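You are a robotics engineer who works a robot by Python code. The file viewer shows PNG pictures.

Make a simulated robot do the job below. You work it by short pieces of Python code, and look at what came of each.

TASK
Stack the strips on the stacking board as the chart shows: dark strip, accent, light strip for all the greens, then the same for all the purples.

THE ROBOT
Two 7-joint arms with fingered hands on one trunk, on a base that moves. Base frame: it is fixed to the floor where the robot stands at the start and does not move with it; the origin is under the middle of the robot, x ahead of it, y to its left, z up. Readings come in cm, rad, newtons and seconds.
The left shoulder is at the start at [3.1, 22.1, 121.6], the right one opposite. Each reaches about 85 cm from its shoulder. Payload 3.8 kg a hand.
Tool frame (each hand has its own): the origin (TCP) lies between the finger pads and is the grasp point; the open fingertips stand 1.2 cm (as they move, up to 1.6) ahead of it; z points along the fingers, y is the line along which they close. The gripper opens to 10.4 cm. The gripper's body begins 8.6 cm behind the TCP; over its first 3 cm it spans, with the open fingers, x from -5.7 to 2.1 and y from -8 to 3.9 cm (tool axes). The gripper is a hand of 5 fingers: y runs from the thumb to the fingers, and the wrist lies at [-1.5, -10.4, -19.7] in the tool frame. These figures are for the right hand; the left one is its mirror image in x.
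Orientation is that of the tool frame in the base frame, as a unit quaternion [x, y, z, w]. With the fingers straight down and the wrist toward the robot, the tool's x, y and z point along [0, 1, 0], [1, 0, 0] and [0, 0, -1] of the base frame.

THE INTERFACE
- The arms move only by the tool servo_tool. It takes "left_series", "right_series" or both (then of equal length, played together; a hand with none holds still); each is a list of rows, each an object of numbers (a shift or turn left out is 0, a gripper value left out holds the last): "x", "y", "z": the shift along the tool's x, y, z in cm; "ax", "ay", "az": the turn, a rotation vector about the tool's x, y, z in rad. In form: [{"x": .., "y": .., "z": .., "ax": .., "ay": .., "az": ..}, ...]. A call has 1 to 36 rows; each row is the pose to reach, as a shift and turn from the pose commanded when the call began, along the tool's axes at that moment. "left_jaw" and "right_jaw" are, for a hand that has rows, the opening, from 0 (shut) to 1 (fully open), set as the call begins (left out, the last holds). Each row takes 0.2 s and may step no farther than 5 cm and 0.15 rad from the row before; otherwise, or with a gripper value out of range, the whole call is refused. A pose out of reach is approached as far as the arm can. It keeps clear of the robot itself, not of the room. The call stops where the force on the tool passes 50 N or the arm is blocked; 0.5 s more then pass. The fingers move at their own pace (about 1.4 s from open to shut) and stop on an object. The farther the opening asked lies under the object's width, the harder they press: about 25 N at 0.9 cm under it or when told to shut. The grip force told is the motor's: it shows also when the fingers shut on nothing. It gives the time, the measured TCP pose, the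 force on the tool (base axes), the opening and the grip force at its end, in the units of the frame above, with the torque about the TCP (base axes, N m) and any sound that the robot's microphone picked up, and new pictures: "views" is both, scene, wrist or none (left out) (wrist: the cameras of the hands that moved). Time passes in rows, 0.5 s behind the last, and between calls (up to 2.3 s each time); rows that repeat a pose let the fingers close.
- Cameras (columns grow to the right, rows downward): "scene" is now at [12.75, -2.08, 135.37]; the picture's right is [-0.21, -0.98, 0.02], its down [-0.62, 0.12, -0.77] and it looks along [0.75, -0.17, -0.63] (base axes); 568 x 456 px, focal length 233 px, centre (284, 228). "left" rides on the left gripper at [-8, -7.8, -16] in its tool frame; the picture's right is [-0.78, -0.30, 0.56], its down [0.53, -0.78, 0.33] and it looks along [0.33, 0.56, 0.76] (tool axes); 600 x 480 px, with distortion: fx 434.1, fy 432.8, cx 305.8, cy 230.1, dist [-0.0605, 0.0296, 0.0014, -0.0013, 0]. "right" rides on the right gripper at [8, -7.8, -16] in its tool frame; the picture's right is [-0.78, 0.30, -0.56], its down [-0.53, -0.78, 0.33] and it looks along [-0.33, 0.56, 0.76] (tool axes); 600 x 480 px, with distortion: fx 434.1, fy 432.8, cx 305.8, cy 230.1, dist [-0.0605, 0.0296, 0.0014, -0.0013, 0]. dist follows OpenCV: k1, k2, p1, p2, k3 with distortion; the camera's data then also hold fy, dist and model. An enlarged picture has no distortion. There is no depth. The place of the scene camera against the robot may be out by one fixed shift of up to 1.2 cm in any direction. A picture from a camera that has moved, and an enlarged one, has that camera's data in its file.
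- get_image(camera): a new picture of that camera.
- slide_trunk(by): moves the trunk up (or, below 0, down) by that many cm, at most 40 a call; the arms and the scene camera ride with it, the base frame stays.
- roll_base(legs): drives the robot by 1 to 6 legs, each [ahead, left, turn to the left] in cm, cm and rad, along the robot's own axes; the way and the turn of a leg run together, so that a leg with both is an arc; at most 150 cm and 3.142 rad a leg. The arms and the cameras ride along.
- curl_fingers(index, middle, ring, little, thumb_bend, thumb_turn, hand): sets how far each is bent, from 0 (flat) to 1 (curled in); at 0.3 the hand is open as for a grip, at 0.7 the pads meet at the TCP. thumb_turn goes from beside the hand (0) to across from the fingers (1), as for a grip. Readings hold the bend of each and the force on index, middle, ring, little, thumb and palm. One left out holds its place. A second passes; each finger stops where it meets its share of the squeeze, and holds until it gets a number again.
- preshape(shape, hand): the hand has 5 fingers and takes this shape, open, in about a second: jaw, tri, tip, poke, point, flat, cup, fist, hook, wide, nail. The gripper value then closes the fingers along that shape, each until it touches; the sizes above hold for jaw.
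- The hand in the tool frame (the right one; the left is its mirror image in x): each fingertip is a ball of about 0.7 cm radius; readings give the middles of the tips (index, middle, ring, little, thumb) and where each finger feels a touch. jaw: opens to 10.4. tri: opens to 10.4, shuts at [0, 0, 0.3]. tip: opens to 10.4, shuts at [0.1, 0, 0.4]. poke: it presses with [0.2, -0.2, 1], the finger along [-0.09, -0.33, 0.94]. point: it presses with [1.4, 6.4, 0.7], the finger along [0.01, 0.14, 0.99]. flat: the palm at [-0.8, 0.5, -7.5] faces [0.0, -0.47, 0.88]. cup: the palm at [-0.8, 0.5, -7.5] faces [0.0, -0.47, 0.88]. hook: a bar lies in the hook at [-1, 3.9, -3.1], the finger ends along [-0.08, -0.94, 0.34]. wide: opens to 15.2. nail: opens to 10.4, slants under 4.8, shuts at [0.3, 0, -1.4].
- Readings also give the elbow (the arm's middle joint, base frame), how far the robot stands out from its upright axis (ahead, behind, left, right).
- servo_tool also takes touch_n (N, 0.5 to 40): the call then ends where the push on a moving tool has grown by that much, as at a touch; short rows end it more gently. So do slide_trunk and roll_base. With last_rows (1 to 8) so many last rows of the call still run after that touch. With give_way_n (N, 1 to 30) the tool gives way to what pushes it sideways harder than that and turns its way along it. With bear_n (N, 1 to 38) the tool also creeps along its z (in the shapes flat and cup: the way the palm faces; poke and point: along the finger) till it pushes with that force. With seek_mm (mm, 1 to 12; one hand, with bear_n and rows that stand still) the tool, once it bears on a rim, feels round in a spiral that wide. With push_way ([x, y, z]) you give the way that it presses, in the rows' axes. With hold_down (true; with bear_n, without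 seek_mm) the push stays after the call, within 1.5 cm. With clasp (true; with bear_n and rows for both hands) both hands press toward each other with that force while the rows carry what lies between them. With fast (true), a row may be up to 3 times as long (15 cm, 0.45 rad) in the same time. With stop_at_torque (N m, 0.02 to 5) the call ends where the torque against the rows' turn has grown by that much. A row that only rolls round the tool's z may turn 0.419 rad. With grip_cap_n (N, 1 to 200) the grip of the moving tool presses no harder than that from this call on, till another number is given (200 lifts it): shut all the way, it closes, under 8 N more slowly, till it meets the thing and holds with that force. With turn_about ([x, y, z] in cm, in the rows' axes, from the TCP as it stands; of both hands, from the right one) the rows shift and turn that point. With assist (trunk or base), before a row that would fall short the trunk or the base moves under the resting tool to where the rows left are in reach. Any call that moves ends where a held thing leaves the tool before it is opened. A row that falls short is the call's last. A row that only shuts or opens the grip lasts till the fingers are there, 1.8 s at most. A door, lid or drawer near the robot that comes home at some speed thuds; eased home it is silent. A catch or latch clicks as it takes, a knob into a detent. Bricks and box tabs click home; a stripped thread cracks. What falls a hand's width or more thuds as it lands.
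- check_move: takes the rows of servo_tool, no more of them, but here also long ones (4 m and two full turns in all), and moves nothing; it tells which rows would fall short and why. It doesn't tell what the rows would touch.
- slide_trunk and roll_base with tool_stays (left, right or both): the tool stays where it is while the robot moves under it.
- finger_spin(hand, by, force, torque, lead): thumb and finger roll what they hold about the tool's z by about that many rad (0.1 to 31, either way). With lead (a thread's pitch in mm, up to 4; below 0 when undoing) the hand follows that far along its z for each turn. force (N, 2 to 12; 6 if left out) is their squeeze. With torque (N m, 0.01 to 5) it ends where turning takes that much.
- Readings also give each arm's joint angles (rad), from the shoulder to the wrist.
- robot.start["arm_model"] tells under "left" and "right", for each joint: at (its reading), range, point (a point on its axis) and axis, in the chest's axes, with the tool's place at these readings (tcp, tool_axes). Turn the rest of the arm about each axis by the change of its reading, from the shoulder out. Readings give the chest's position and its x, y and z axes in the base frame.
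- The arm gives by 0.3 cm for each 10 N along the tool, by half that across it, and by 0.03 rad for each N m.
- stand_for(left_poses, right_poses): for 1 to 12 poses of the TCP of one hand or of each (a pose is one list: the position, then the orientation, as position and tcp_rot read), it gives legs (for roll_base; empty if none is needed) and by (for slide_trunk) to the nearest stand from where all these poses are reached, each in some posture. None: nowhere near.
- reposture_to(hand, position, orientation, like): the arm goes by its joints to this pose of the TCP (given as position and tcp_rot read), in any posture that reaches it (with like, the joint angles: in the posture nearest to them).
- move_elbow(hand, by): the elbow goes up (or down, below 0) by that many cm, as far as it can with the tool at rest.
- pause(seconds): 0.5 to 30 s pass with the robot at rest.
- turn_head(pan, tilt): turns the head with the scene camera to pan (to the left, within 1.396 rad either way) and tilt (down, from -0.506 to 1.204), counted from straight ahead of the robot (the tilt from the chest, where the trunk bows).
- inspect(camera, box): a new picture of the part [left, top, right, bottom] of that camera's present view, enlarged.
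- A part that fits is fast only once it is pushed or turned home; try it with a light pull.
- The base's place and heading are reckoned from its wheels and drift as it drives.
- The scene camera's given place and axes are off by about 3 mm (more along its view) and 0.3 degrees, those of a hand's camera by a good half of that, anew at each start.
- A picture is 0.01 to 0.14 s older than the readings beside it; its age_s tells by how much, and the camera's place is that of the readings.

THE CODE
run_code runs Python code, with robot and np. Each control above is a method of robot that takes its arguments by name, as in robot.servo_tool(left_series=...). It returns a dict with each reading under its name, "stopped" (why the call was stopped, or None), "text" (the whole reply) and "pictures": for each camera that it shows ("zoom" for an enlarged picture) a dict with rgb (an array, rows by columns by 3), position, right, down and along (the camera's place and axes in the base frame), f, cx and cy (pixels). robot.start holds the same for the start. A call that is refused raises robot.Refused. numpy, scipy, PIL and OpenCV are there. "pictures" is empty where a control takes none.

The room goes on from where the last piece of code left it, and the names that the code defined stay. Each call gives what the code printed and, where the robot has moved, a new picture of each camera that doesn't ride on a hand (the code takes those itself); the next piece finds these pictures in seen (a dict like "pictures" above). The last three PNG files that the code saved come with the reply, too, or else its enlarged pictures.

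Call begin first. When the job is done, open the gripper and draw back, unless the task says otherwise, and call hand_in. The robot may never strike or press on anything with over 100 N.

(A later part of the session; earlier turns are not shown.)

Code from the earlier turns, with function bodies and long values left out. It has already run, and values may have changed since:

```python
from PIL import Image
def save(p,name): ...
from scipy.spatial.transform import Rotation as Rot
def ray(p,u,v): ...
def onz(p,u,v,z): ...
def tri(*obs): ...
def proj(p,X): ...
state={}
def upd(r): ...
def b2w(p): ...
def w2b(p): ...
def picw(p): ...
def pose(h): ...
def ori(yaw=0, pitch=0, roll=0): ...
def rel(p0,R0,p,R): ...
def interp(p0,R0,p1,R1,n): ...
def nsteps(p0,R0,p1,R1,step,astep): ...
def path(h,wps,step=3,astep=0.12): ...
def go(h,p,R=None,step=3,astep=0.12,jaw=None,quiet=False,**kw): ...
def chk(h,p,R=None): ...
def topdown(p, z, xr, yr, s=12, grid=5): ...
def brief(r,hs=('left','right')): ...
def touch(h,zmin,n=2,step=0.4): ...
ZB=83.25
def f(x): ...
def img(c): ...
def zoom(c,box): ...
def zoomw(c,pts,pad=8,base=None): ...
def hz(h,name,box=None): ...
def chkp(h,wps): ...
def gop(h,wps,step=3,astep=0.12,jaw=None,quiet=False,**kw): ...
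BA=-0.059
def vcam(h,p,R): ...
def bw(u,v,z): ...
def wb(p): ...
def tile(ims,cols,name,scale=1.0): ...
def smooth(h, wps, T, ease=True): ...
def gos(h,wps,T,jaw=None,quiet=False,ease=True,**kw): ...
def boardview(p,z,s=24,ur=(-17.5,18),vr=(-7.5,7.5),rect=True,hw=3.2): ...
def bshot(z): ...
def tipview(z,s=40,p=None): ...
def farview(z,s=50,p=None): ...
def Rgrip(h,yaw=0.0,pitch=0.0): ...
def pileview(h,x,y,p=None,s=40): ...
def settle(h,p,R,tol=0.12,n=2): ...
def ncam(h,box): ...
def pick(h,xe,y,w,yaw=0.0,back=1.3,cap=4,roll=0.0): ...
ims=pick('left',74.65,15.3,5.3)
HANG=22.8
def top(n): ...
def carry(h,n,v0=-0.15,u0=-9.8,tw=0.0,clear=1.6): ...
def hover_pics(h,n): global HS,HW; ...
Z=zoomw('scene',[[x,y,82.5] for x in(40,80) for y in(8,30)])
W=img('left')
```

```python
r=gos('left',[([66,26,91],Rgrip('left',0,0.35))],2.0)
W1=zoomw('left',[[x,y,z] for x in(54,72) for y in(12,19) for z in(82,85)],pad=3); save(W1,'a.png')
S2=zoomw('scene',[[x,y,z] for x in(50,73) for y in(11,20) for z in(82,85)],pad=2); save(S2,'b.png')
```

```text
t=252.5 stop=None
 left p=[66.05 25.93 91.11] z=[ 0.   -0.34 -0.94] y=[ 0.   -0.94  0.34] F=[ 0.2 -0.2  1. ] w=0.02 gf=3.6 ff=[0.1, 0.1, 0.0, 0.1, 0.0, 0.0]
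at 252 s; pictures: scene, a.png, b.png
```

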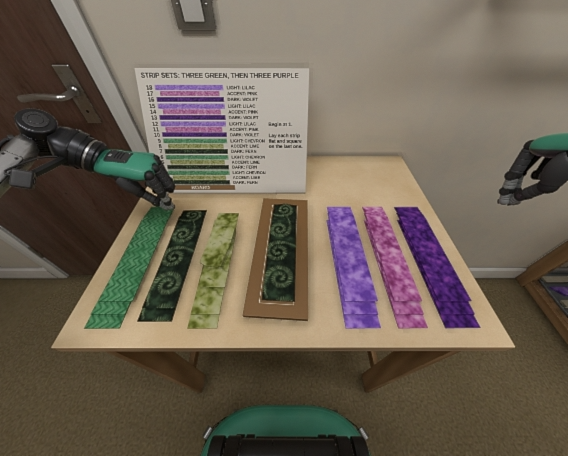

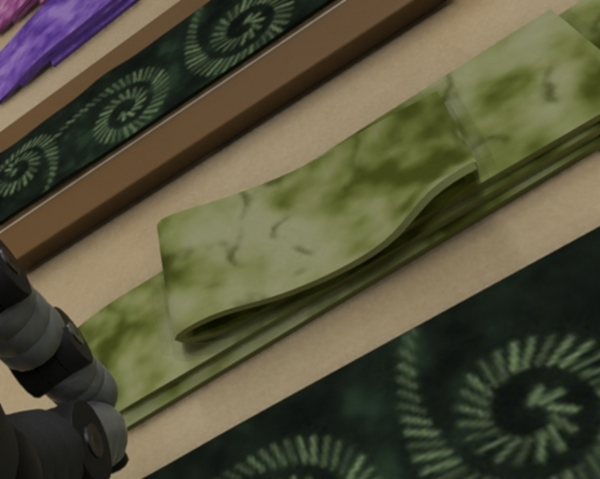

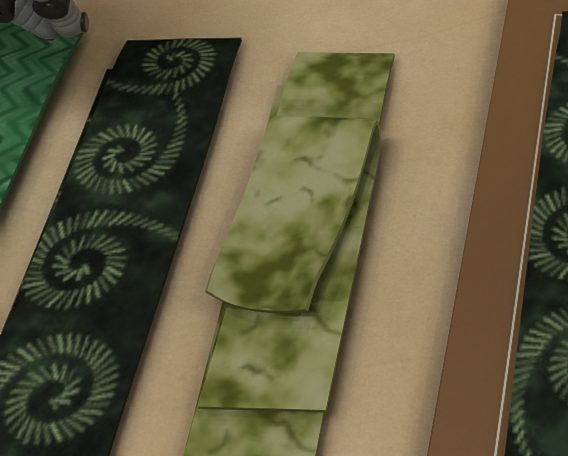

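```python
print('flap L',tri((S2,207,291),(W1,476,161)))
print('flap R',tri((S2,311,308),(W1,437,88)))
print('fold L',tri((S2,277,116),(W1,178,333)))
print('fold R',tri((S2,378,121),(W1,160,219)))
print('tip L',onz(S2,199,407,82.92),'tip R',onz(S2,325,409,82.92),onz(W1,556,12,82.92))
print('2nd far',onz(S2,296,53,82.35),onz(S2,394,54,82.35))
```

```text
flap L (array([55.94262308, 18.6843004 , 84.44924083]), [0.06, 0.06])
flap R (array([55.39198642, 14.23265635, 83.88587554]), [0.01, 0.01])
fold L (array([66.26039307, 17.78670671, 84.03565862]), [0.03, 0.03])
fold R (array([65.50577818, 12.60441599, 84.53812845]), [0.02, 0.02])
tip L [51.2176522  18.35438729 82.92      ] tip R [51.12356029 13.1135731  82.92      ] [51.1483335  13.05480119 82.92      ]
2nd far [72.31294445 18.3019944  82.35      ] [72.23300975 12.98453871 82.35      ]
at 252 s; pictures: none, as the robot has not moved
```

```python
Rf=Rot.from_euler('z',-0.1)*Rot.from_euler('y',-0.55)*Rgrip('left',0,-0.05)
print(Rf.apply([0,0,1]),Rf.apply([0,1,0]))
chkp('left',[([57,16.4,92],Rf),([57.0,16.4,84.15],Rf)])
r=gos('left',[([57,16.4,92],Rf)],2.4,jaw=0.62,grip_cap_n=200)
r=gos('left',[([56.8,16.4,84.15],Rf)],2.0); print(r['left_fingertips'])
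ims=[ncam('left',[220,130,600,480])]
r=upd(robot.servo_tool(left_series=[{}]*3,left_jaw=0.28,grip_cap_n=3)); brief(r,('left',))
ims.append(ncam('left',[220,130,600,480]))
ims.append(zoomw('scene',[[x,y,z] for x in(50,73) for y in(11,20) for z in(82,85)],pad=2))
tile(ims,3,'a.png',0.7)
```

```text
[ 0.5244156  -0.00238696 -0.85145909] [-0.07371569 -0.99636866 -0.04260847]
every row is in reach
t=255.1 stop=None
 left p=[56.94 16.42 91.94] z=[ 0.52 -0.   -0.85] y=[-0.07 -1.   -0.04] F=[0.4 0.4 0.4] w=6.86 gf=0.0 ff=[0.1, 0.1, 0.0, 0.1, 0.1, 0.0]
t=257.3 stop=None
 left p=[56.94 16.49 84.13] z=[ 0.53 -0.   -0.85] y=[-0.07 -1.   -0.04] F=[-0.2  0.2 -0.1] w=6.86 gf=0.2 ff=[0.0, 0.0, 0.0, 0.0, 0.1, 0.0]
[[0.0, 3.9, 0.5], [0.94, -0.49, -4.71], [2.39, -0.71, -5.58], [3.63, -0.96, -6.1], [0.01, -3.97, 0.37]]
t=258.8 stop=None
 left p=[56.93 16.49 84.14] z=[ 0.53 -0.   -0.85] y=[-0.07 -1.   -0.04] F=[ 0.8 -0.1  0. ] w=2.49 gf=1.0 ff=[0.0, 0.1, 0.0, 0.0, 0.1, 0.0]
  ! left_mean force: [-0.15, 0.16, -0.16]
  ! right_mean force: [-0.04, -0.25, 0.06]
at 259 s; pictures: scene, a.png
```

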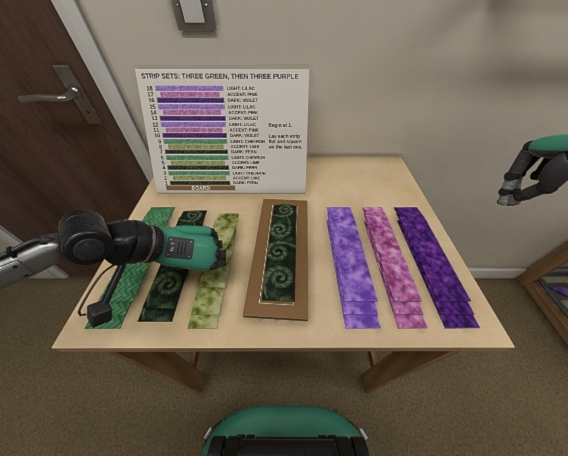

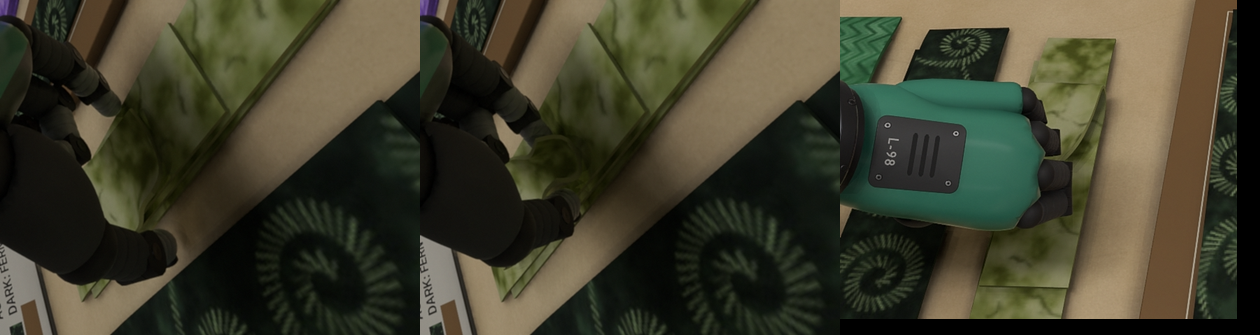

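```python
def bright(p,g=0.65):
    a=p['rgb'] if isinstance(p,dict) else np.array(p)
    return Image.fromarray((255*(a/255.)**g).astype(np.uint8))
ims=[bright(ncam('left',[240,190,420,370]))]
r=upd(robot.servo_tool(left_series=[{}]*7,left_jaw=0.0,grip_cap_n=6)); brief(r,('left',)); print(r['left_fingertips'])
ims.append(bright(ncam('left',[240,190,420,370])))
r=go('left',[57.5,16.3,87.2],Rf,step=0.6); print(r['left_fingertips'])
ims.append(bright(ncam('left',[220,150,470,400])))
tile(ims,3,'a.png',0.7)
```

```text
t=260.4 stop=None
 left p=[56.94 16.49 84.11] z=[ 0.53 -0.   -0.85] y=[-0.07 -1.   -0.04] F=[0.1 0.3 0.3] w=1.55 gf=6.1 ff=[0.0, 0.0, 0.0, 0.0, 0.0, 0.0]
  ! left_mean force: [0.09, 0.06, 0.18]
  ! right_mean force: [0.02, -0.15, -0.06]
[[-0.14, 0.75, 0.19], [0.82, -0.22, -6.01], [2.52, -0.55, -6.67], [3.76, -0.49, -7.0], [0.0, -1.23, 0.1]]
t=262.0 stop=None
 left p=[57.4  16.31 87.18] z=[ 0.53 -0.   -0.85] y=[-0.07 -1.   -0.04] F=[-0.1 -0.3 -0.2] w=0.78 gf=6.0 ff=[0.0, 0.0, 0.1, 0.0, 0.0, 0.0]
[[-0.19, 0.5, 0.37], [0.82, -0.22, -6.01], [2.52, -0.55, -6.67], [3.76, -0.49, -7.0], [-0.06, -1.14, 0.25]]
at 262 s; pictures: scene, a.png
```

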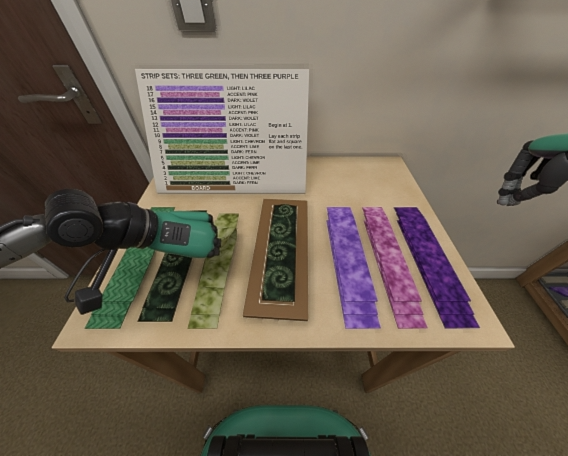

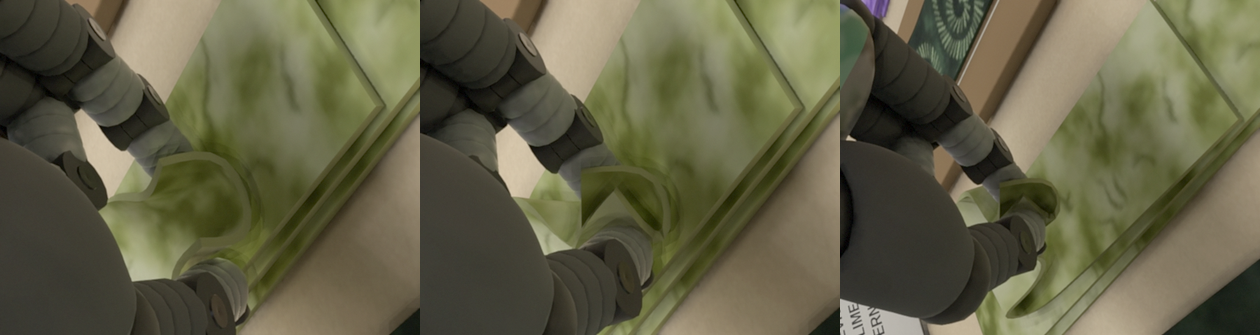

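```python
Rm=Rot.from_euler('y',-0.25)*Rgrip('left')
r=gos('left',[([60,16.0,91],Rf),([64,15.6,93],Rm),([68.5,15.4,92.5],Rgrip('left')),([71.5,15.4,90],Rgrip('left'))],5.0); print(r['left_fingertips'])
ims=[bright(ncam('left',[220,130,600,480])),zoomw('scene',[[x,y,z] for x in(48,78) for y in(11,20) for z in(82,92)],pad=2)]
tile(ims,2,'a.png',0.9)
```

```text
t=267.3 stop=None
 left p=[71.53 15.16 90.  ] z=[-0.    0.01 -1.  ] y=[-0.01 -1.   -0.01] F=[ 0.5 -0.4  0.4] w=0.57 gf=6.3 ff=[0.1, 0.0, 0.1, 0.1, 0.1, 0.1]
[[-0.14, 0.61, 0.36], [0.82, -0.22, -6.01], [2.52, -0.55, -6.67], [3.76, -0.49, -7.0], [-0.02, -1.0, 0.2]]
at 267 s; pictures: scene, a.png
```

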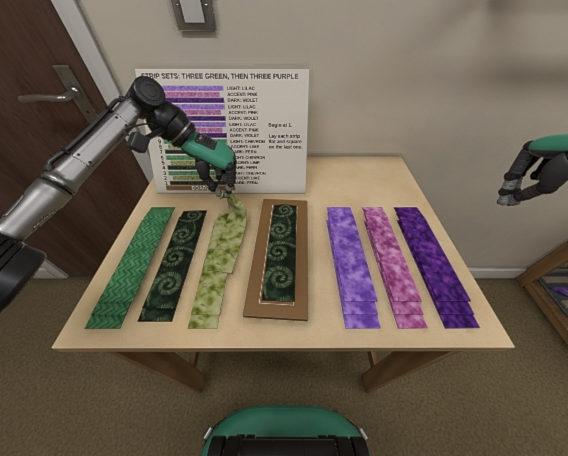

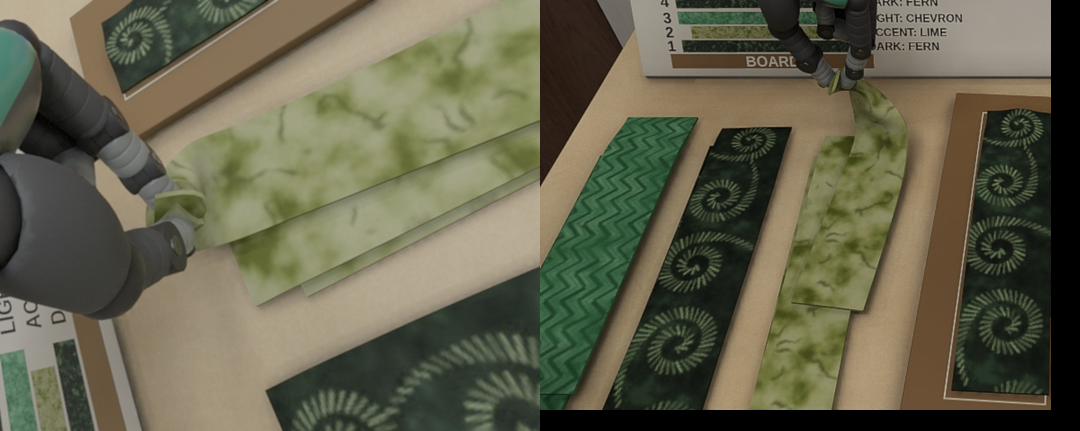

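```python
R0=Rgrip('left')
r=gos('left',[([68,16,97],R0),([62,16.3,104],R0),([56,16.5,109],R0),([50,16.5,110],R0)],7.0); print(r['left_fingertips'])
r=upd(robot.pause(seconds=1.5))
ims=[bright(img('left'),0.8),zoomw('scene',[[x,y,z] for x in(46,54) for y in(8,24) for z in(82,113)],pad=2)]
tile(ims,2,'a.png',0.9)
```

```text
t=274.4 stop=None
 left p=[ 50.19  16.6  110.06] z=[-0.01 -0.   -1.  ] y=[ 0. -1.  0.] F=[-0.4  0.4 -0.5] w=0.57 gf=6.4 ff=[0.1, 0.1, 0.0, 0.1, 0.1, 0.0]
[[-0.14, 0.61, 0.36], [0.82, -0.22, -6.01], [2.52, -0.55, -6.67], [3.76, -0.49, -7.0], [-0.02, -1.0, 0.2]]
at 277 s; pictures: scene, a.png
```

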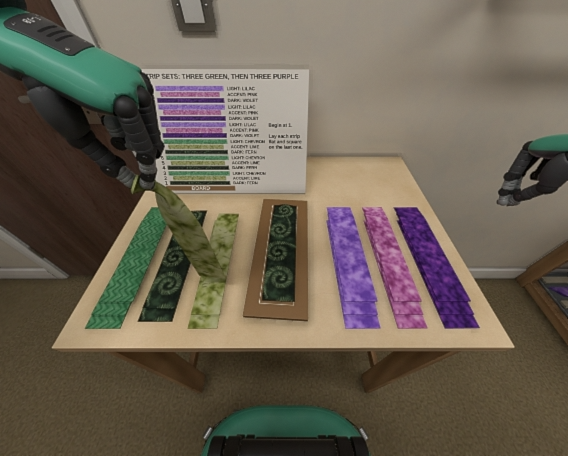

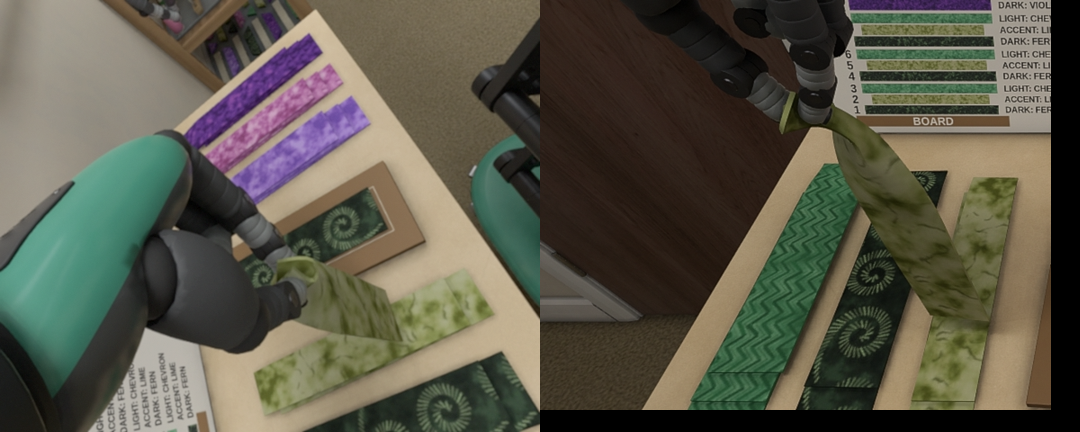

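```python
Wl=img('left'); Zs=ims[1]
a=tri((Wl,449,380),(Zs,433,352)); b=tri((Wl,429,322),(Zs,500,358)); print(a,b)
Rb=Rot.from_euler('y',0.55)*R0
chkp('left',[([55,17,100],Rot.from_euler('y',0.3)*R0),([68,17,89],Rb)])
```

```text
(array([51.75303205, 17.50440848, 86.1788779 ]), [0.04, 0.04]) (array([51.06541356, 12.18743643, 86.38915631]), [0.09, 0.09])
every row is in reach
at 277 s; pictures: scene
```

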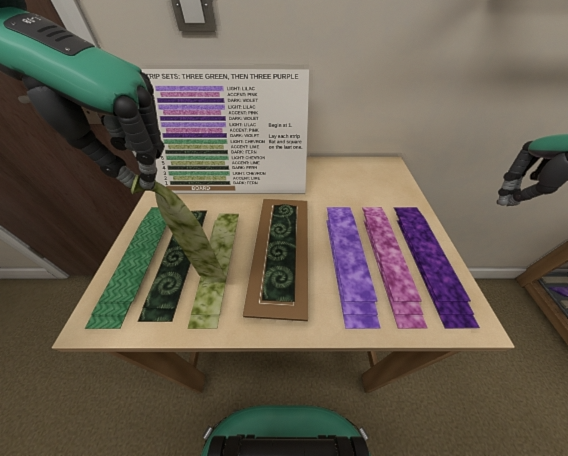

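```python
Ry=Rgrip('left',0.1)
r=gos('left',[([46.3,17.1,107.2],Ry)],2.4,quiet=True)
r=upd(robot.pause(seconds=1.5))
r=gos('left',[([47.2,17.1,106.3],Ry),([48.6,17.1,105.7],Ry),([50.5,17.1,104],Ry)],2.4,quiet=True)
ims=[zoomw('scene',[[x,y,z] for x in(42,60) for y in(10,21) for z in(82,88)],pad=2),bright(img('left'),0.8)]
tile(ims,2,'a.png',0.8)
```

```text
at 283 s; pictures: scene, a.png
```

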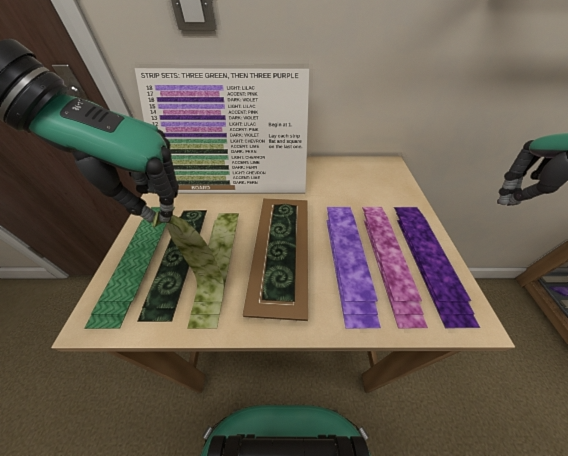

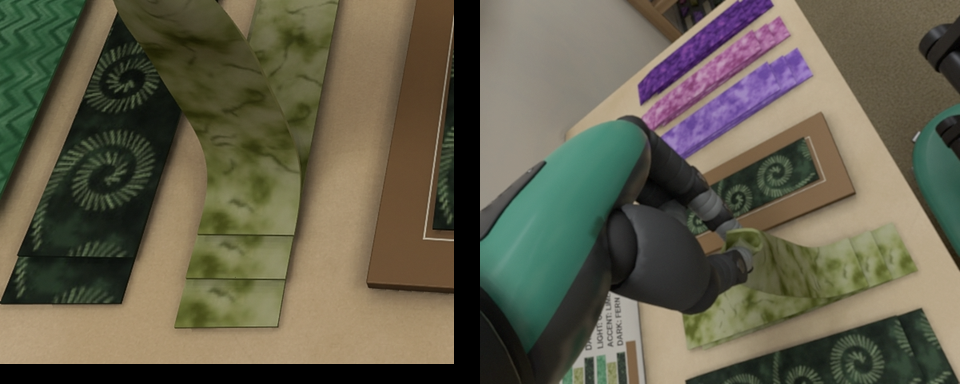

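```python
r=gos('left',[([56,17.1,99],Rot.from_euler('y',0.2)*R0),([62.5,17.1,93.5],Rot.from_euler('y',0.45)*R0),([67.3,17.0,89],Rb)],5.4); print(r['left_fingertips'],r['left_joint angles'])
ims=[zoomw('scene',[[x,y,z] for x in(44,76) for y in(10,21) for z in(82,90)],pad=2),bright(ncam('left',[220,100,600,480]),0.8)]
tile(ims,2,'a.png',0.9)
```

```text
t=289.0 stop=None
 left p=[67.23 17.04 88.92] z=[-0.52  0.   -0.85] y=[ 0.01 -1.   -0.01] F=[0.4 0.3 0.6] w=0.57 gf=6.1 ff=[0.1, 0.1, 0.1, 0.0, 0.0, 0.1]
[[-0.14, 0.61, 0.36], [0.82, -0.22, -6.01], [2.52, -0.55, -6.67], [3.76, -0.49, -7.0], [-0.02, -1.0, 0.2]] [1.381, 0.353, -0.885, 0.634, 1.707, -1.922, -1.061]
at 289 s; pictures: scene, a.png
```

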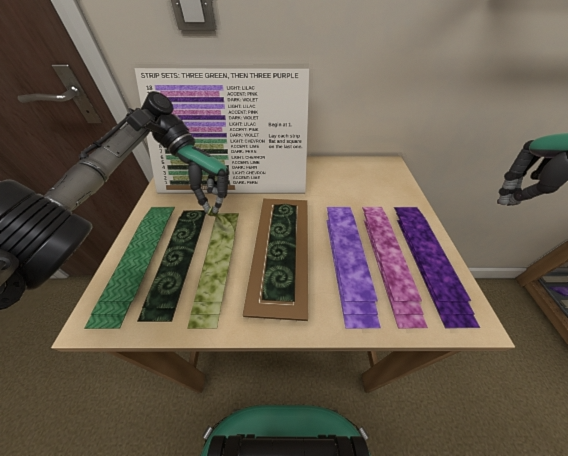

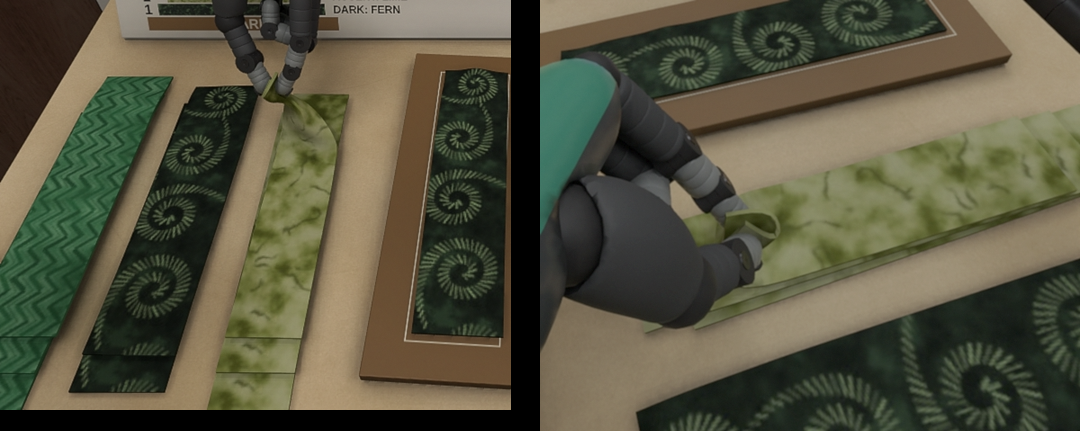

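```python
r=gos('left',[([70.6,16.4,87.3],Rb)],1.8); print(r['left_joint angles'])
ims=[zoomw('scene',[[x,y,z] for x in(44,76) for y in(10,21) for z in(82,90)],pad=2)]
r=upd(robot.servo_tool(left_series=[{}]*3,left_jaw=0.7,grip_cap_n=200))
r=gos('left',[([69,17,93],Rot.from_euler('y',0.25)*R0)],1.6,quiet=True)
ims+=[zoomw('scene',[[x,y,z] for x in(44,76) for y in(10,21) for z in(82,90)],pad=2),bright(zoomw('left',[[x,y,82.5] for x in(62,77) for y in(11,20)]),0.8)]
tile(ims,3,'a.png',0.75)
```

```text
t=290.4 stop=None
 left p=[68.58 16.92 88.22] z=[-0.53  0.   -0.85] y=[ 0. -1. -0.] F=[ 0.1 -0.4  0. ] w=0.57 gf=6.2 ff=[0.0, 0.0, 0.1, 0.0, 0.1, 0.0]
  ! left hand out of reach, approached as far as the arm can: row 5 (row 5: the arm is stretched; short by 0.7 cm and 0.0 rad)
[1.52, 0.164, -0.908, 0.197, 1.614, -1.941, -1.281]
at 294 s; pictures: scene, a.png
```

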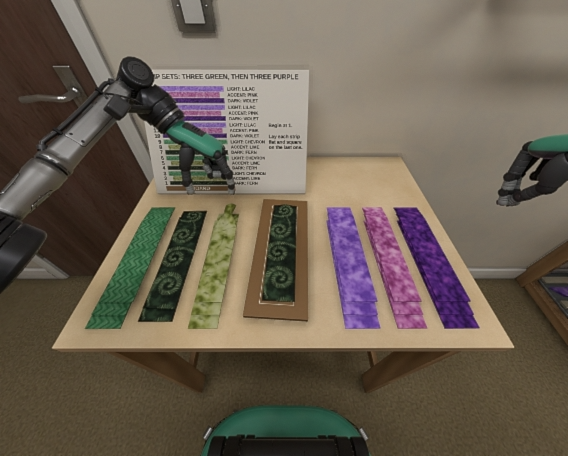

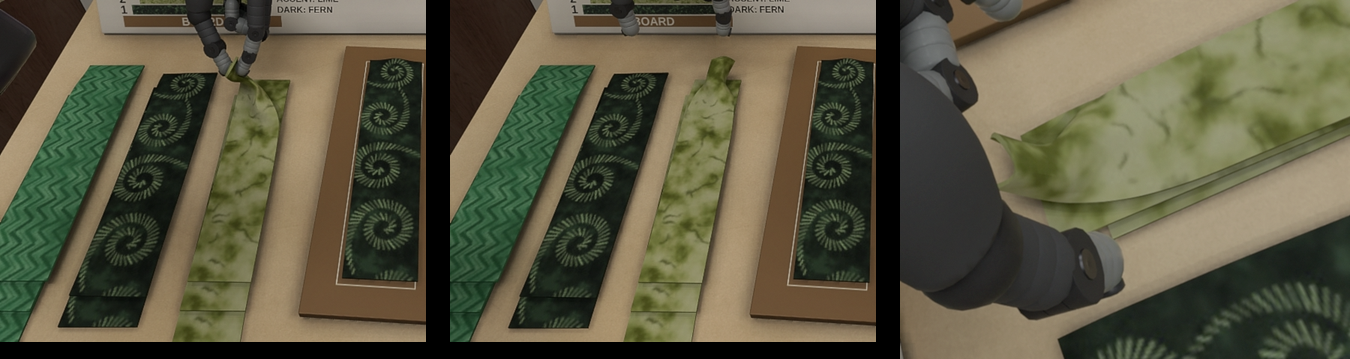

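```python
class Stop(Exception): pass
def gos(h,wps,T,jaw=None,quiet=False,ease=True,**kw):
    a={h+'_series':smooth(h,wps,T,ease)}
    if jaw is not None: a[h+'_jaw']=jaw
    r=upd(robot.servo_tool(**a,**kw))
    bad=(r['stopped'] and 'touch_n' not in kw) or any('reach' in k for k in r)
    if not quiet or bad: brief(r,(h,))
    if bad: raise Stop('move ended early')
    return r
r=gos('left',[([75,23,89],Rgrip('left',0,0.15))],2.0,jaw=0.8)
box=[[x,y,z] for x in(67,77) for y in(11,20) for z in(82,85)]
W1=zoomw('left',box,pad=2); S2=zoomw('scene',box,pad=1)
r=gos('left',[([70,21,91],Rgrip('left',1.2,0.1))],3.0)
W2=zoomw('left',box,pad=2)
tile([bright(W1,0.8),bright(S2,0.8),bright(W2,0.8)],3,'a.png',0.8)
```

```text
t=296.1 stop=None
 left p=[74.94 23.04 88.96] z=[ 0.01 -0.15 -0.99] y=[ 0.   -0.99  0.15] F=[-0.2  0.2 -0.2] w=8.5 gf=0.0 ff=[0.0, 0.0, 0.0, 0.0, 0.0, 0.0]
t=299.1 stop=None
 left p=[70.02 21.01 91.03] z=[ 0.1  -0.04 -0.99] y=[ 0.92 -0.37  0.1 ] F=[ 0.2  0.3 -0.4] w=8.5 gf=0.1 ff=[0.0, 0.1, 0.1, 0.1, 0.1, 0.1]
at 299 s; pictures: scene, a.png
```

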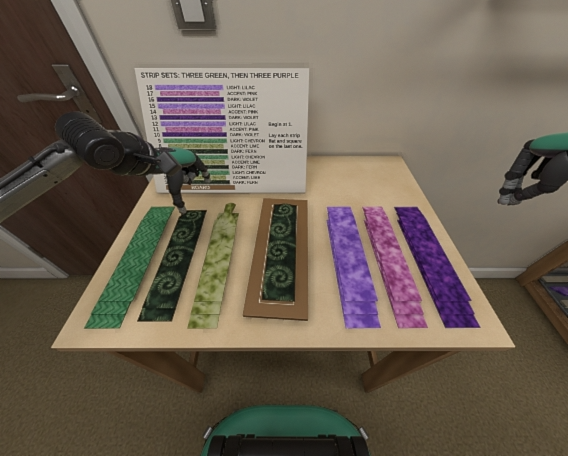

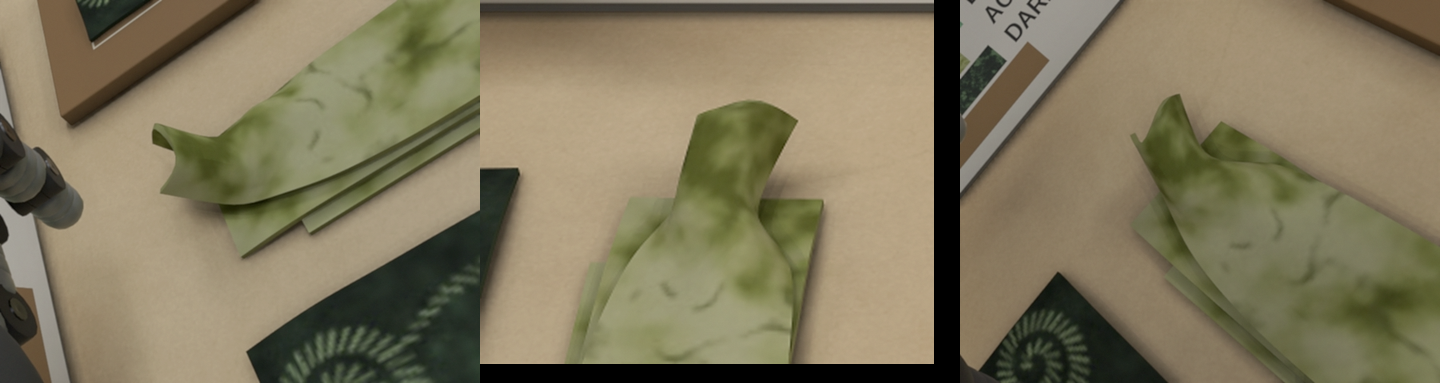

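```python
print(tri((S2,271,145),(W1,201,240)),tri((S2,397,151),(W1,192,178)))
def press(h,p,R,zlo,n=1.5,zstart=None,up=2.0):
    p=np.array(p,float)
    gos(h,[(p,R)],1.0,quiet=True)
    r=go(h,[p[0],p[1],zlo],R,step=0.3,touch_n=n,quiet=True)
    q=pose(h)[0]; return q
r=gos('left',[([70,15.5,90],R0)],3.0,jaw=0.0,grip_cap_n=10,quiet=True)
ims=[]
for x,zs in ((69.8,86.0),(71.6,86.0),(73.2,86.2)):
    q=press('left',[x,15.4,zs],R0,82.9); print(q.round(2))
    ims.append(bright(ncam('left',[220,150,500,400]),0.8))
    gos('left',[([x,15.4,86.3],R0)],1.0,quiet=True)
r=gos('left',[([75,20,90],R0)],1.6,quiet=True)
ims+=[bright(zoomw('left',box,pad=2),0.8),bright(zoomw('scene',box,pad=1),0.8),farview(83.5)]
tile(ims,3,'a.png',0.65)
```

```text
(array([73.06827793, 15.93575348, 85.08054022]), [0.28, 0.28]) (array([72.86886446, 13.3372711 , 84.88193943]), [0.11, 0.11])
[69.86 15.36 83.82]
[71.56 15.38 83.58]
[73.29 15.23 83.51]
at 324 s; pictures: scene, a.png
```

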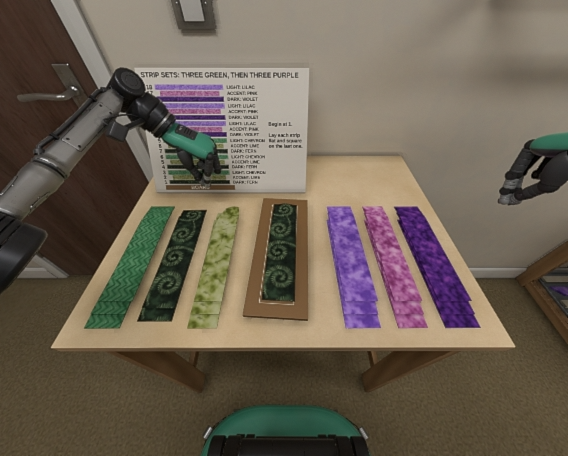

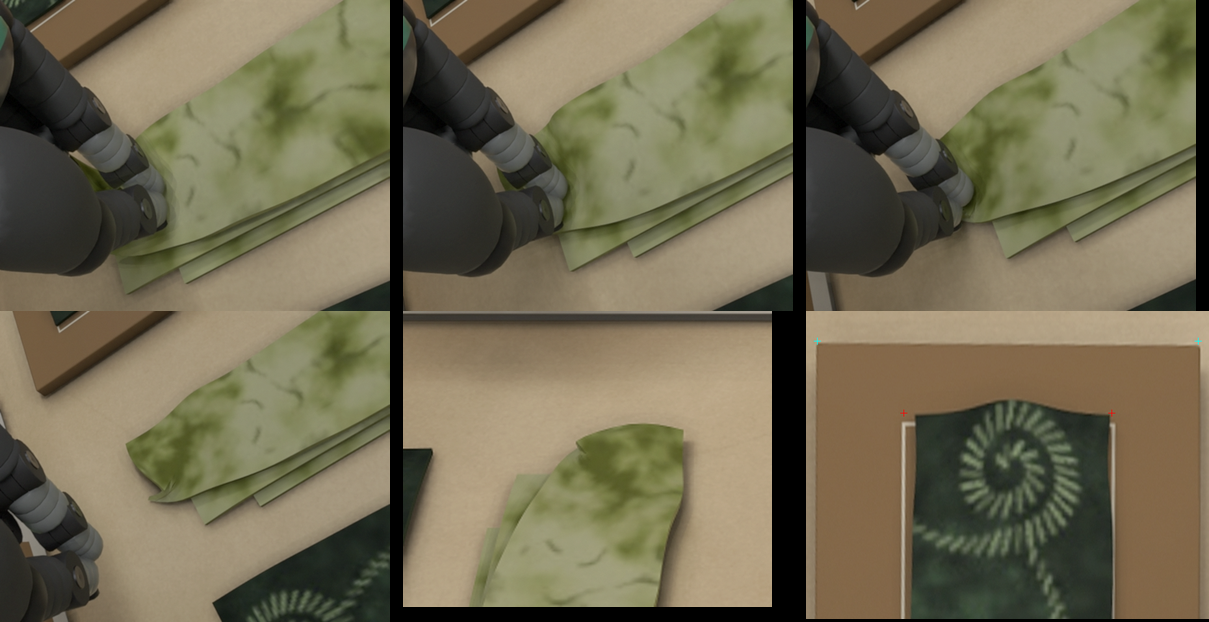

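```python
box2=[[x,y,z] for x in(70.5,76) for y in(11,18) for z in(82,83.5)]
r=gos('left',[([76,19,86.5],Rgrip('left',0,0.1))],1.6,jaw=0.8,grip_cap_n=200,quiet=True)
W1=zoomw('left',box2,pad=2); S2=zoomw('scene',box2,pad=1)
r=gos('left',[([72,19,89],Rgrip('left',0.7,0.1)),([71,17.5,87],Rgrip('left',1.57,0.0))],3.6,quiet=True)
W2=zoomw('left',box2,pad=2)
tile([bright(W1,0.8),bright(S2,0.8),bright(W2,0.8)],3,'a.png',0.8)
```

```text
Traceback (most recent call last):
  File "code63", line 5, in <module>
    r=gos('left',[([72,19,89],Rgrip('left',0.7,0.1)),([71,17.5,87],Rgrip('left',1.57,0.0))],3.6,quiet=True)
  File "code61", line 6, in gos
    r=upd(robot.servo_tool(**a,**kw))
          ~~~~~~~~~~~~~~~~^^^^^^^^^^
Refused: row 8 steps farther than a row can; nothing moved
at 328 s; pictures: scene, 404_zoom.png, 406_zoom.png
```

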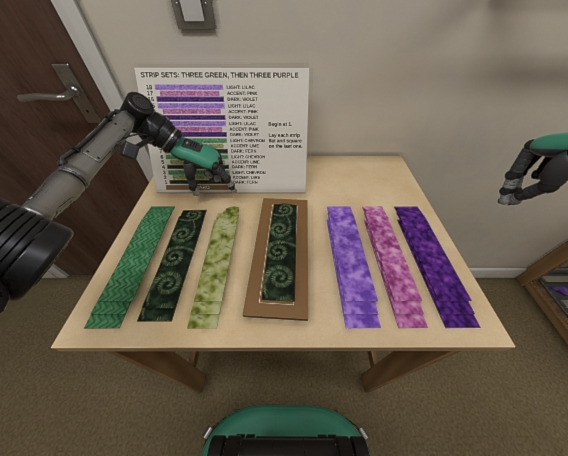

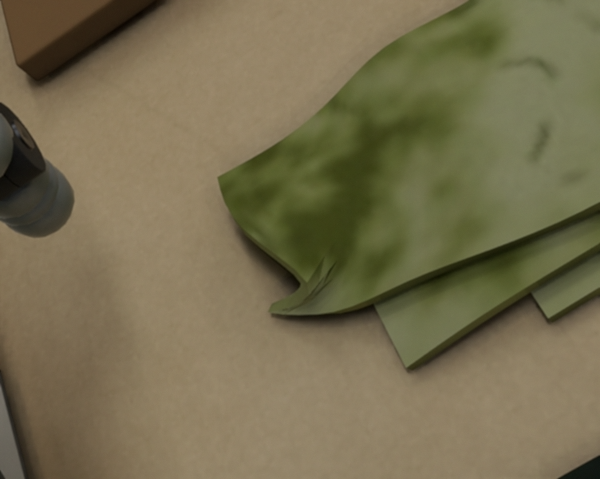

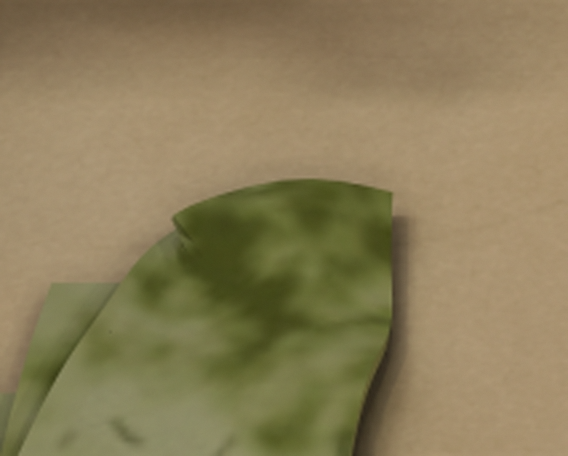

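```python
print(tri((S2,172,219),(W1,271,312)),tri((S2,392,193),(W1,219,177)),tri((S2,190,243),(W1,331,258)))
r=gos('left',[([72,19,89],Rgrip('left',0.7,0.1)),([72,17.5,87],Rgrip('left',1.57,0.0))],4.8,quiet=True,jaw=0.5)
W2=zoomw('left',box2,pad=2); save(W2,'a.png')
```

```text
(array([73.61255372, 16.3815342 , 82.93952498]), [0.38, 0.38]) (array([73.70405002, 12.93287765, 83.07881735]), [0.08, 0.08]) (array([72.39507965, 15.99914096, 83.21270201]), [0.06, 0.06])
at 333 s; pictures: scene, a.png
```

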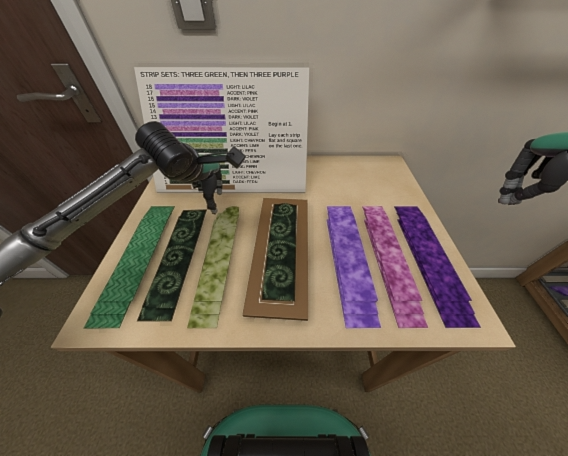

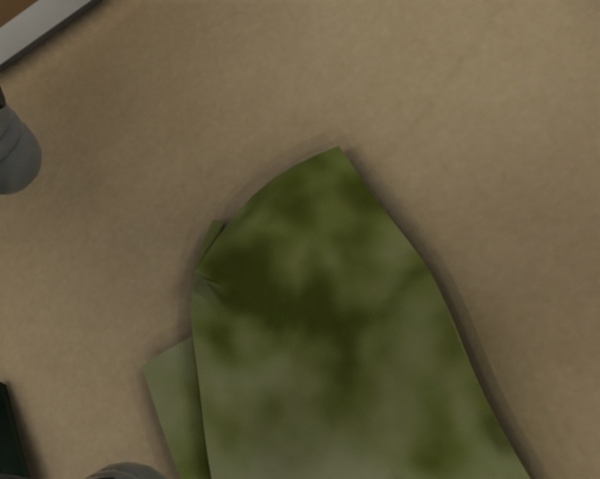

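```python
Rs=Rgrip('left',0.1,0.015)
r=gos('left',[([72,17,89],Rgrip('left',0.8)),([73.15,15.3,87],Rs)],4.8,quiet=True,jaw=0.13)
r=gos('left',[([73.15,15.3,84.6],Rs)],1.2); print(r['left_fingertips'])
ims=[bright(ncam('left',[240,190,420,370]),0.8)]
r=touch('left',82.9,n=2,step=0.25)
r=upd(robot.servo_tool(left_series=[{}]*3,bear_n=3.5)); brief(r,('left',)); print(r['left_fingertips'])
ims.append(bright(ncam('left',[240,190,420,370]),0.8))
r=upd(robot.servo_tool(left_series=[{}]*3,left_jaw=0.34)); brief(r,('left',)); print(r['left_fingertips'])
ims.append(bright(ncam('left',[240,190,420,370]),0.8))
p,_=pose('left')
r=gos('left',[(p+[0,0,3],Rs),([76,19,87],R0)],2.0,quiet=True)
ims+=[bright(zoomw('left',box2,pad=2),0.8),bright(zoomw('scene',box,pad=1),0.8)]
tile(ims,3,'a.png',0.65)
```

```text
t=339.1 stop=None
 left p=[73.1  15.23 84.71] z=[-0.   -0.01 -1.  ] y=[ 0.1  -0.99  0.01] F=[ 0.8  0.1 -0.1] w=1.46 gf=0.0 ff=[0.1, 0.1, 0.0, 0.1, 0.0, 0.0]
[[-0.08, 1.27, 0.44], [0.87, -0.44, -4.74], [2.52, -0.77, -5.51], [3.6, -0.75, -6.16], [0.05, -1.41, 0.24]]
t=341.1 stop=stopped in row 7 (left hand): the force on the tool changed by as much as was asked; the commanded pose now lies on the row's line, as far along as the tool got
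 left p=[73.13 15.22 83.52] z=[ 0.   -0.02 -1.  ] y=[ 0.1  -0.99  0.02] F=[-0.6 -0.6  1.2] w=1.34 gf=0.1 ff=[0.1, 0.0, 0.0, 0.1, 0.0, 0.0]
  ! stopped in row 7 (left hand): the force on the tool changed by as much as was asked; the commanded pose now lies on the row's line, as far along as the tool got
t=342.2 stop=None
 left p=[73.17 15.29 83.26] z=[ 0.   -0.02 -1.  ] y=[ 0.1  -0.99  0.02] F=[-0.8  0.2  3.7] w=1.48 gf=0.1 ff=[0.1, 0.0, 0.0, 0.1, 0.0, 0.1]
  ! left_mean force: [0.19, 0.61, 2.88]
  ! right_mean force: [0.1, 0.05, -0.1]
[[-0.03, 1.36, 0.37], [0.87, -0.44, -4.74], [2.52, -0.77, -5.51], [3.6, -0.75, -6.16], [0.04, -1.48, 0.32]]
t=344.2 stop=None
 left p=[73.2 15.2 83.4] z=[ 0.   -0.02 -1.  ] y=[ 0.1  -0.99  0.02] F=[-0.5 -0.1  3. ] w=3.48 gf=0.0 ff=[0.1, 0.0, 0.0, 0.0, 0.1, 0.0]
  ! left_mean force: [0.0, -0.06, 1.86]
  ! right_mean force: [-0.01, -0.04, -0.07]
[[0.05, 2.41, 0.28], [0.87, -0.44, -4.74], [2.52, -0.77, -5.51], [3.6, -0.75, -6.16], [0.1, -2.61, 0.35]]
at 347 s; pictures: scene, a.png
```

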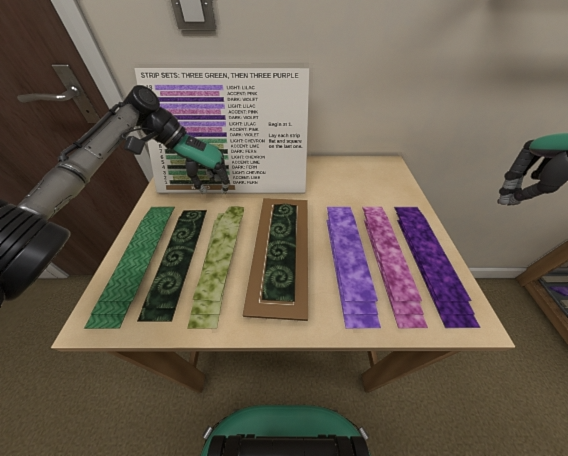

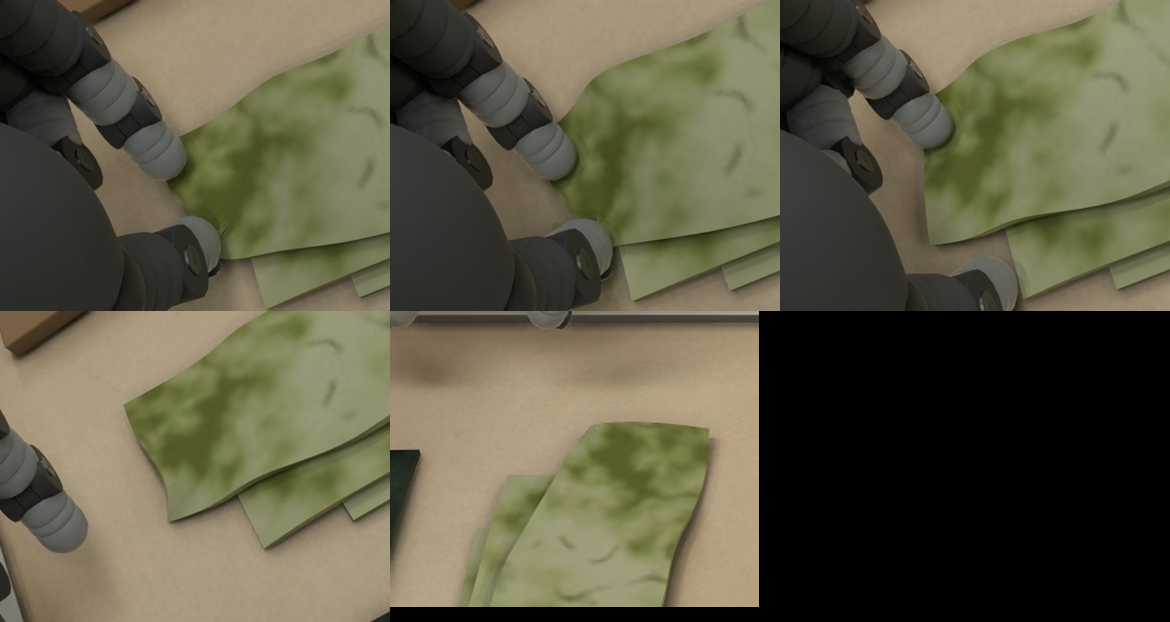

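```python
W1=zoomw('left',box2,pad=2); S2=zoomw('scene',box2,pad=1)
tile([pileview('left',74,15,p=zoomw('left',[[x,y,82.35] for x in(65,77) for y in(9,21)],pad=2)),pileview('scene',74,15)],2,'a.png',0.9)
```

```text
at 347 s; pictures: a.png
```

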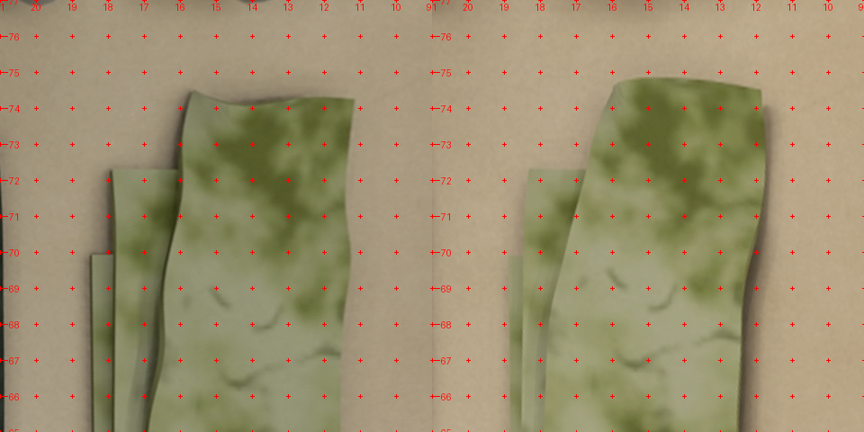

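```python
def still(h,n,jaw=None,**kw):
    a={h+'_series':[{}]*n}
    if jaw is not None: a[h+'_jaw']=jaw
    return upd(robot.servo_tool(**a,**kw))
def gap(h):
    f=np.array(state[h+'_fingertips']); return round(float(np.linalg.norm(f[0]-f[4])-1.4),2), round(float((f[0][1]+f[4][1])/2),2)
def tent(h,xe,y,w,yaw=0.0,back=1.25):
    R=Rgrip(h,yaw,0.015); x=xe-back
    gos(h,[([x,y,88],R),([x,y,84.3],R)],2.0,jaw=(w+1.15)/10.4,quiet=True,grip_cap_n=200)
    settle(h,np.array([x,y,84.0]),R)
    for i in range(3):
        r=go(h,[x,y,82.7],R,step=0.25,touch_n=1.5,quiet=True)
        if pose(h)[0][2]<83.25: break
    print('touch',pose(h)[0].round(2),r[h+'_finger forces'])
    box=[230,180,450,400]
    ims=[bright(ncam(h,box),0.8)]
    r=still(h,3,(w-1.8)/10.4,grip_cap_n=3); print(gap(h),r[h+'_finger forces'])
    ims.append(bright(ncam(h,box),0.8))
    r=still(h,3,0.14,grip_cap_n=3); print(gap(h),r[h+'_finger forces'])
    ims.append(bright(ncam(h,box),0.8))
    return ims,R
ims,Rg=tent('left',74.4,13.9,5.3,yaw=-0.1)
r=still('left',2,0.24); print(gap('left')); ims.append(bright(ncam('left',[230,180,450,400]),0.8))
ims.append(bright(zoomw('scene',box,pad=1),0.8))
tile(ims,3,'a.png',0.65)
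```

```text
touch [73.25 13.9  83.19] [0.0, 0.0, 0.0, 0.0, 0.8, 0.0]
(2.98, -0.33) [0.1, 0.1, 0.0, 0.0, 1.0, 0.1]
(1.72, -0.36) [0.0, 0.1, 0.0, 0.0, 0.1, 0.0]
(2.47, -0.09)
at 355 s; pictures: scene, a.png
```

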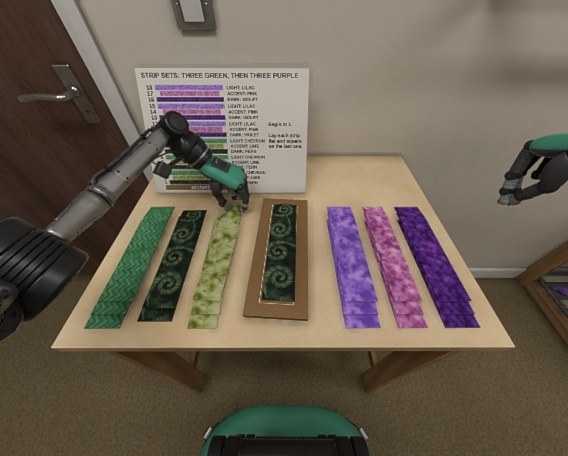

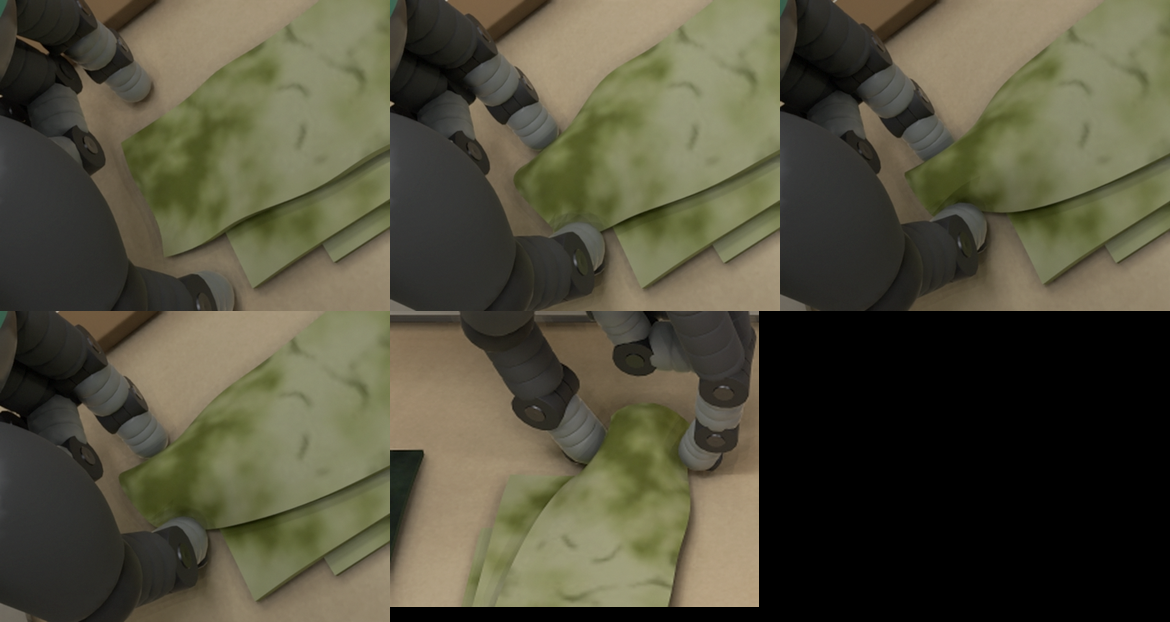

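```python
p,_=pose('left')
r=go('left',p+[-0.2,0,0.3],Rg,quiet=True); print(pose('left')[0])
r=still('left',3,0.1,grip_cap_n=3); print(gap('left'))
ims=[bright(ncam('left',[230,180,450,400]),0.8)]
r=still('left',5,0.0,grip_cap_n=8); print(gap('left'),r['left_grip_force'],r['left_grip_width'])
ims.append(bright(ncam('left',[230,180,450,400]),0.8))
p,_=pose('left')
r=gos('left',[(p+[-1.2,0,5.5],Rg)],2.0); print(gap('left'))
ims.append(bright(ncam('left',[230,180,450,400]),0.8))
ims.append(bright(zoomw('scene',[[x,y,z] for x in(67,75) for y in(10,18) for z in(85,92)],pad=1),0.8))
tile(ims,4,'a.png',0.6)
```

```text
[72.99561175 13.90193748 83.45      ]
(0.56, 0.03)
(0.22, 0.01) 7.6 0.88
t=360.4 stop=None
 left p=[71.88 13.93 88.98] z=[ 0.   -0.01 -1.  ] y=[-0.1  -0.99  0.01] F=[-0.5 -1.3  0.1] w=0.88 gf=8.0 ff=[0.1, 0.1, 0.0, 0.1, 0.1, 0.0]
(0.22, 0.01)
at 361 s; pictures: scene, a.png
```

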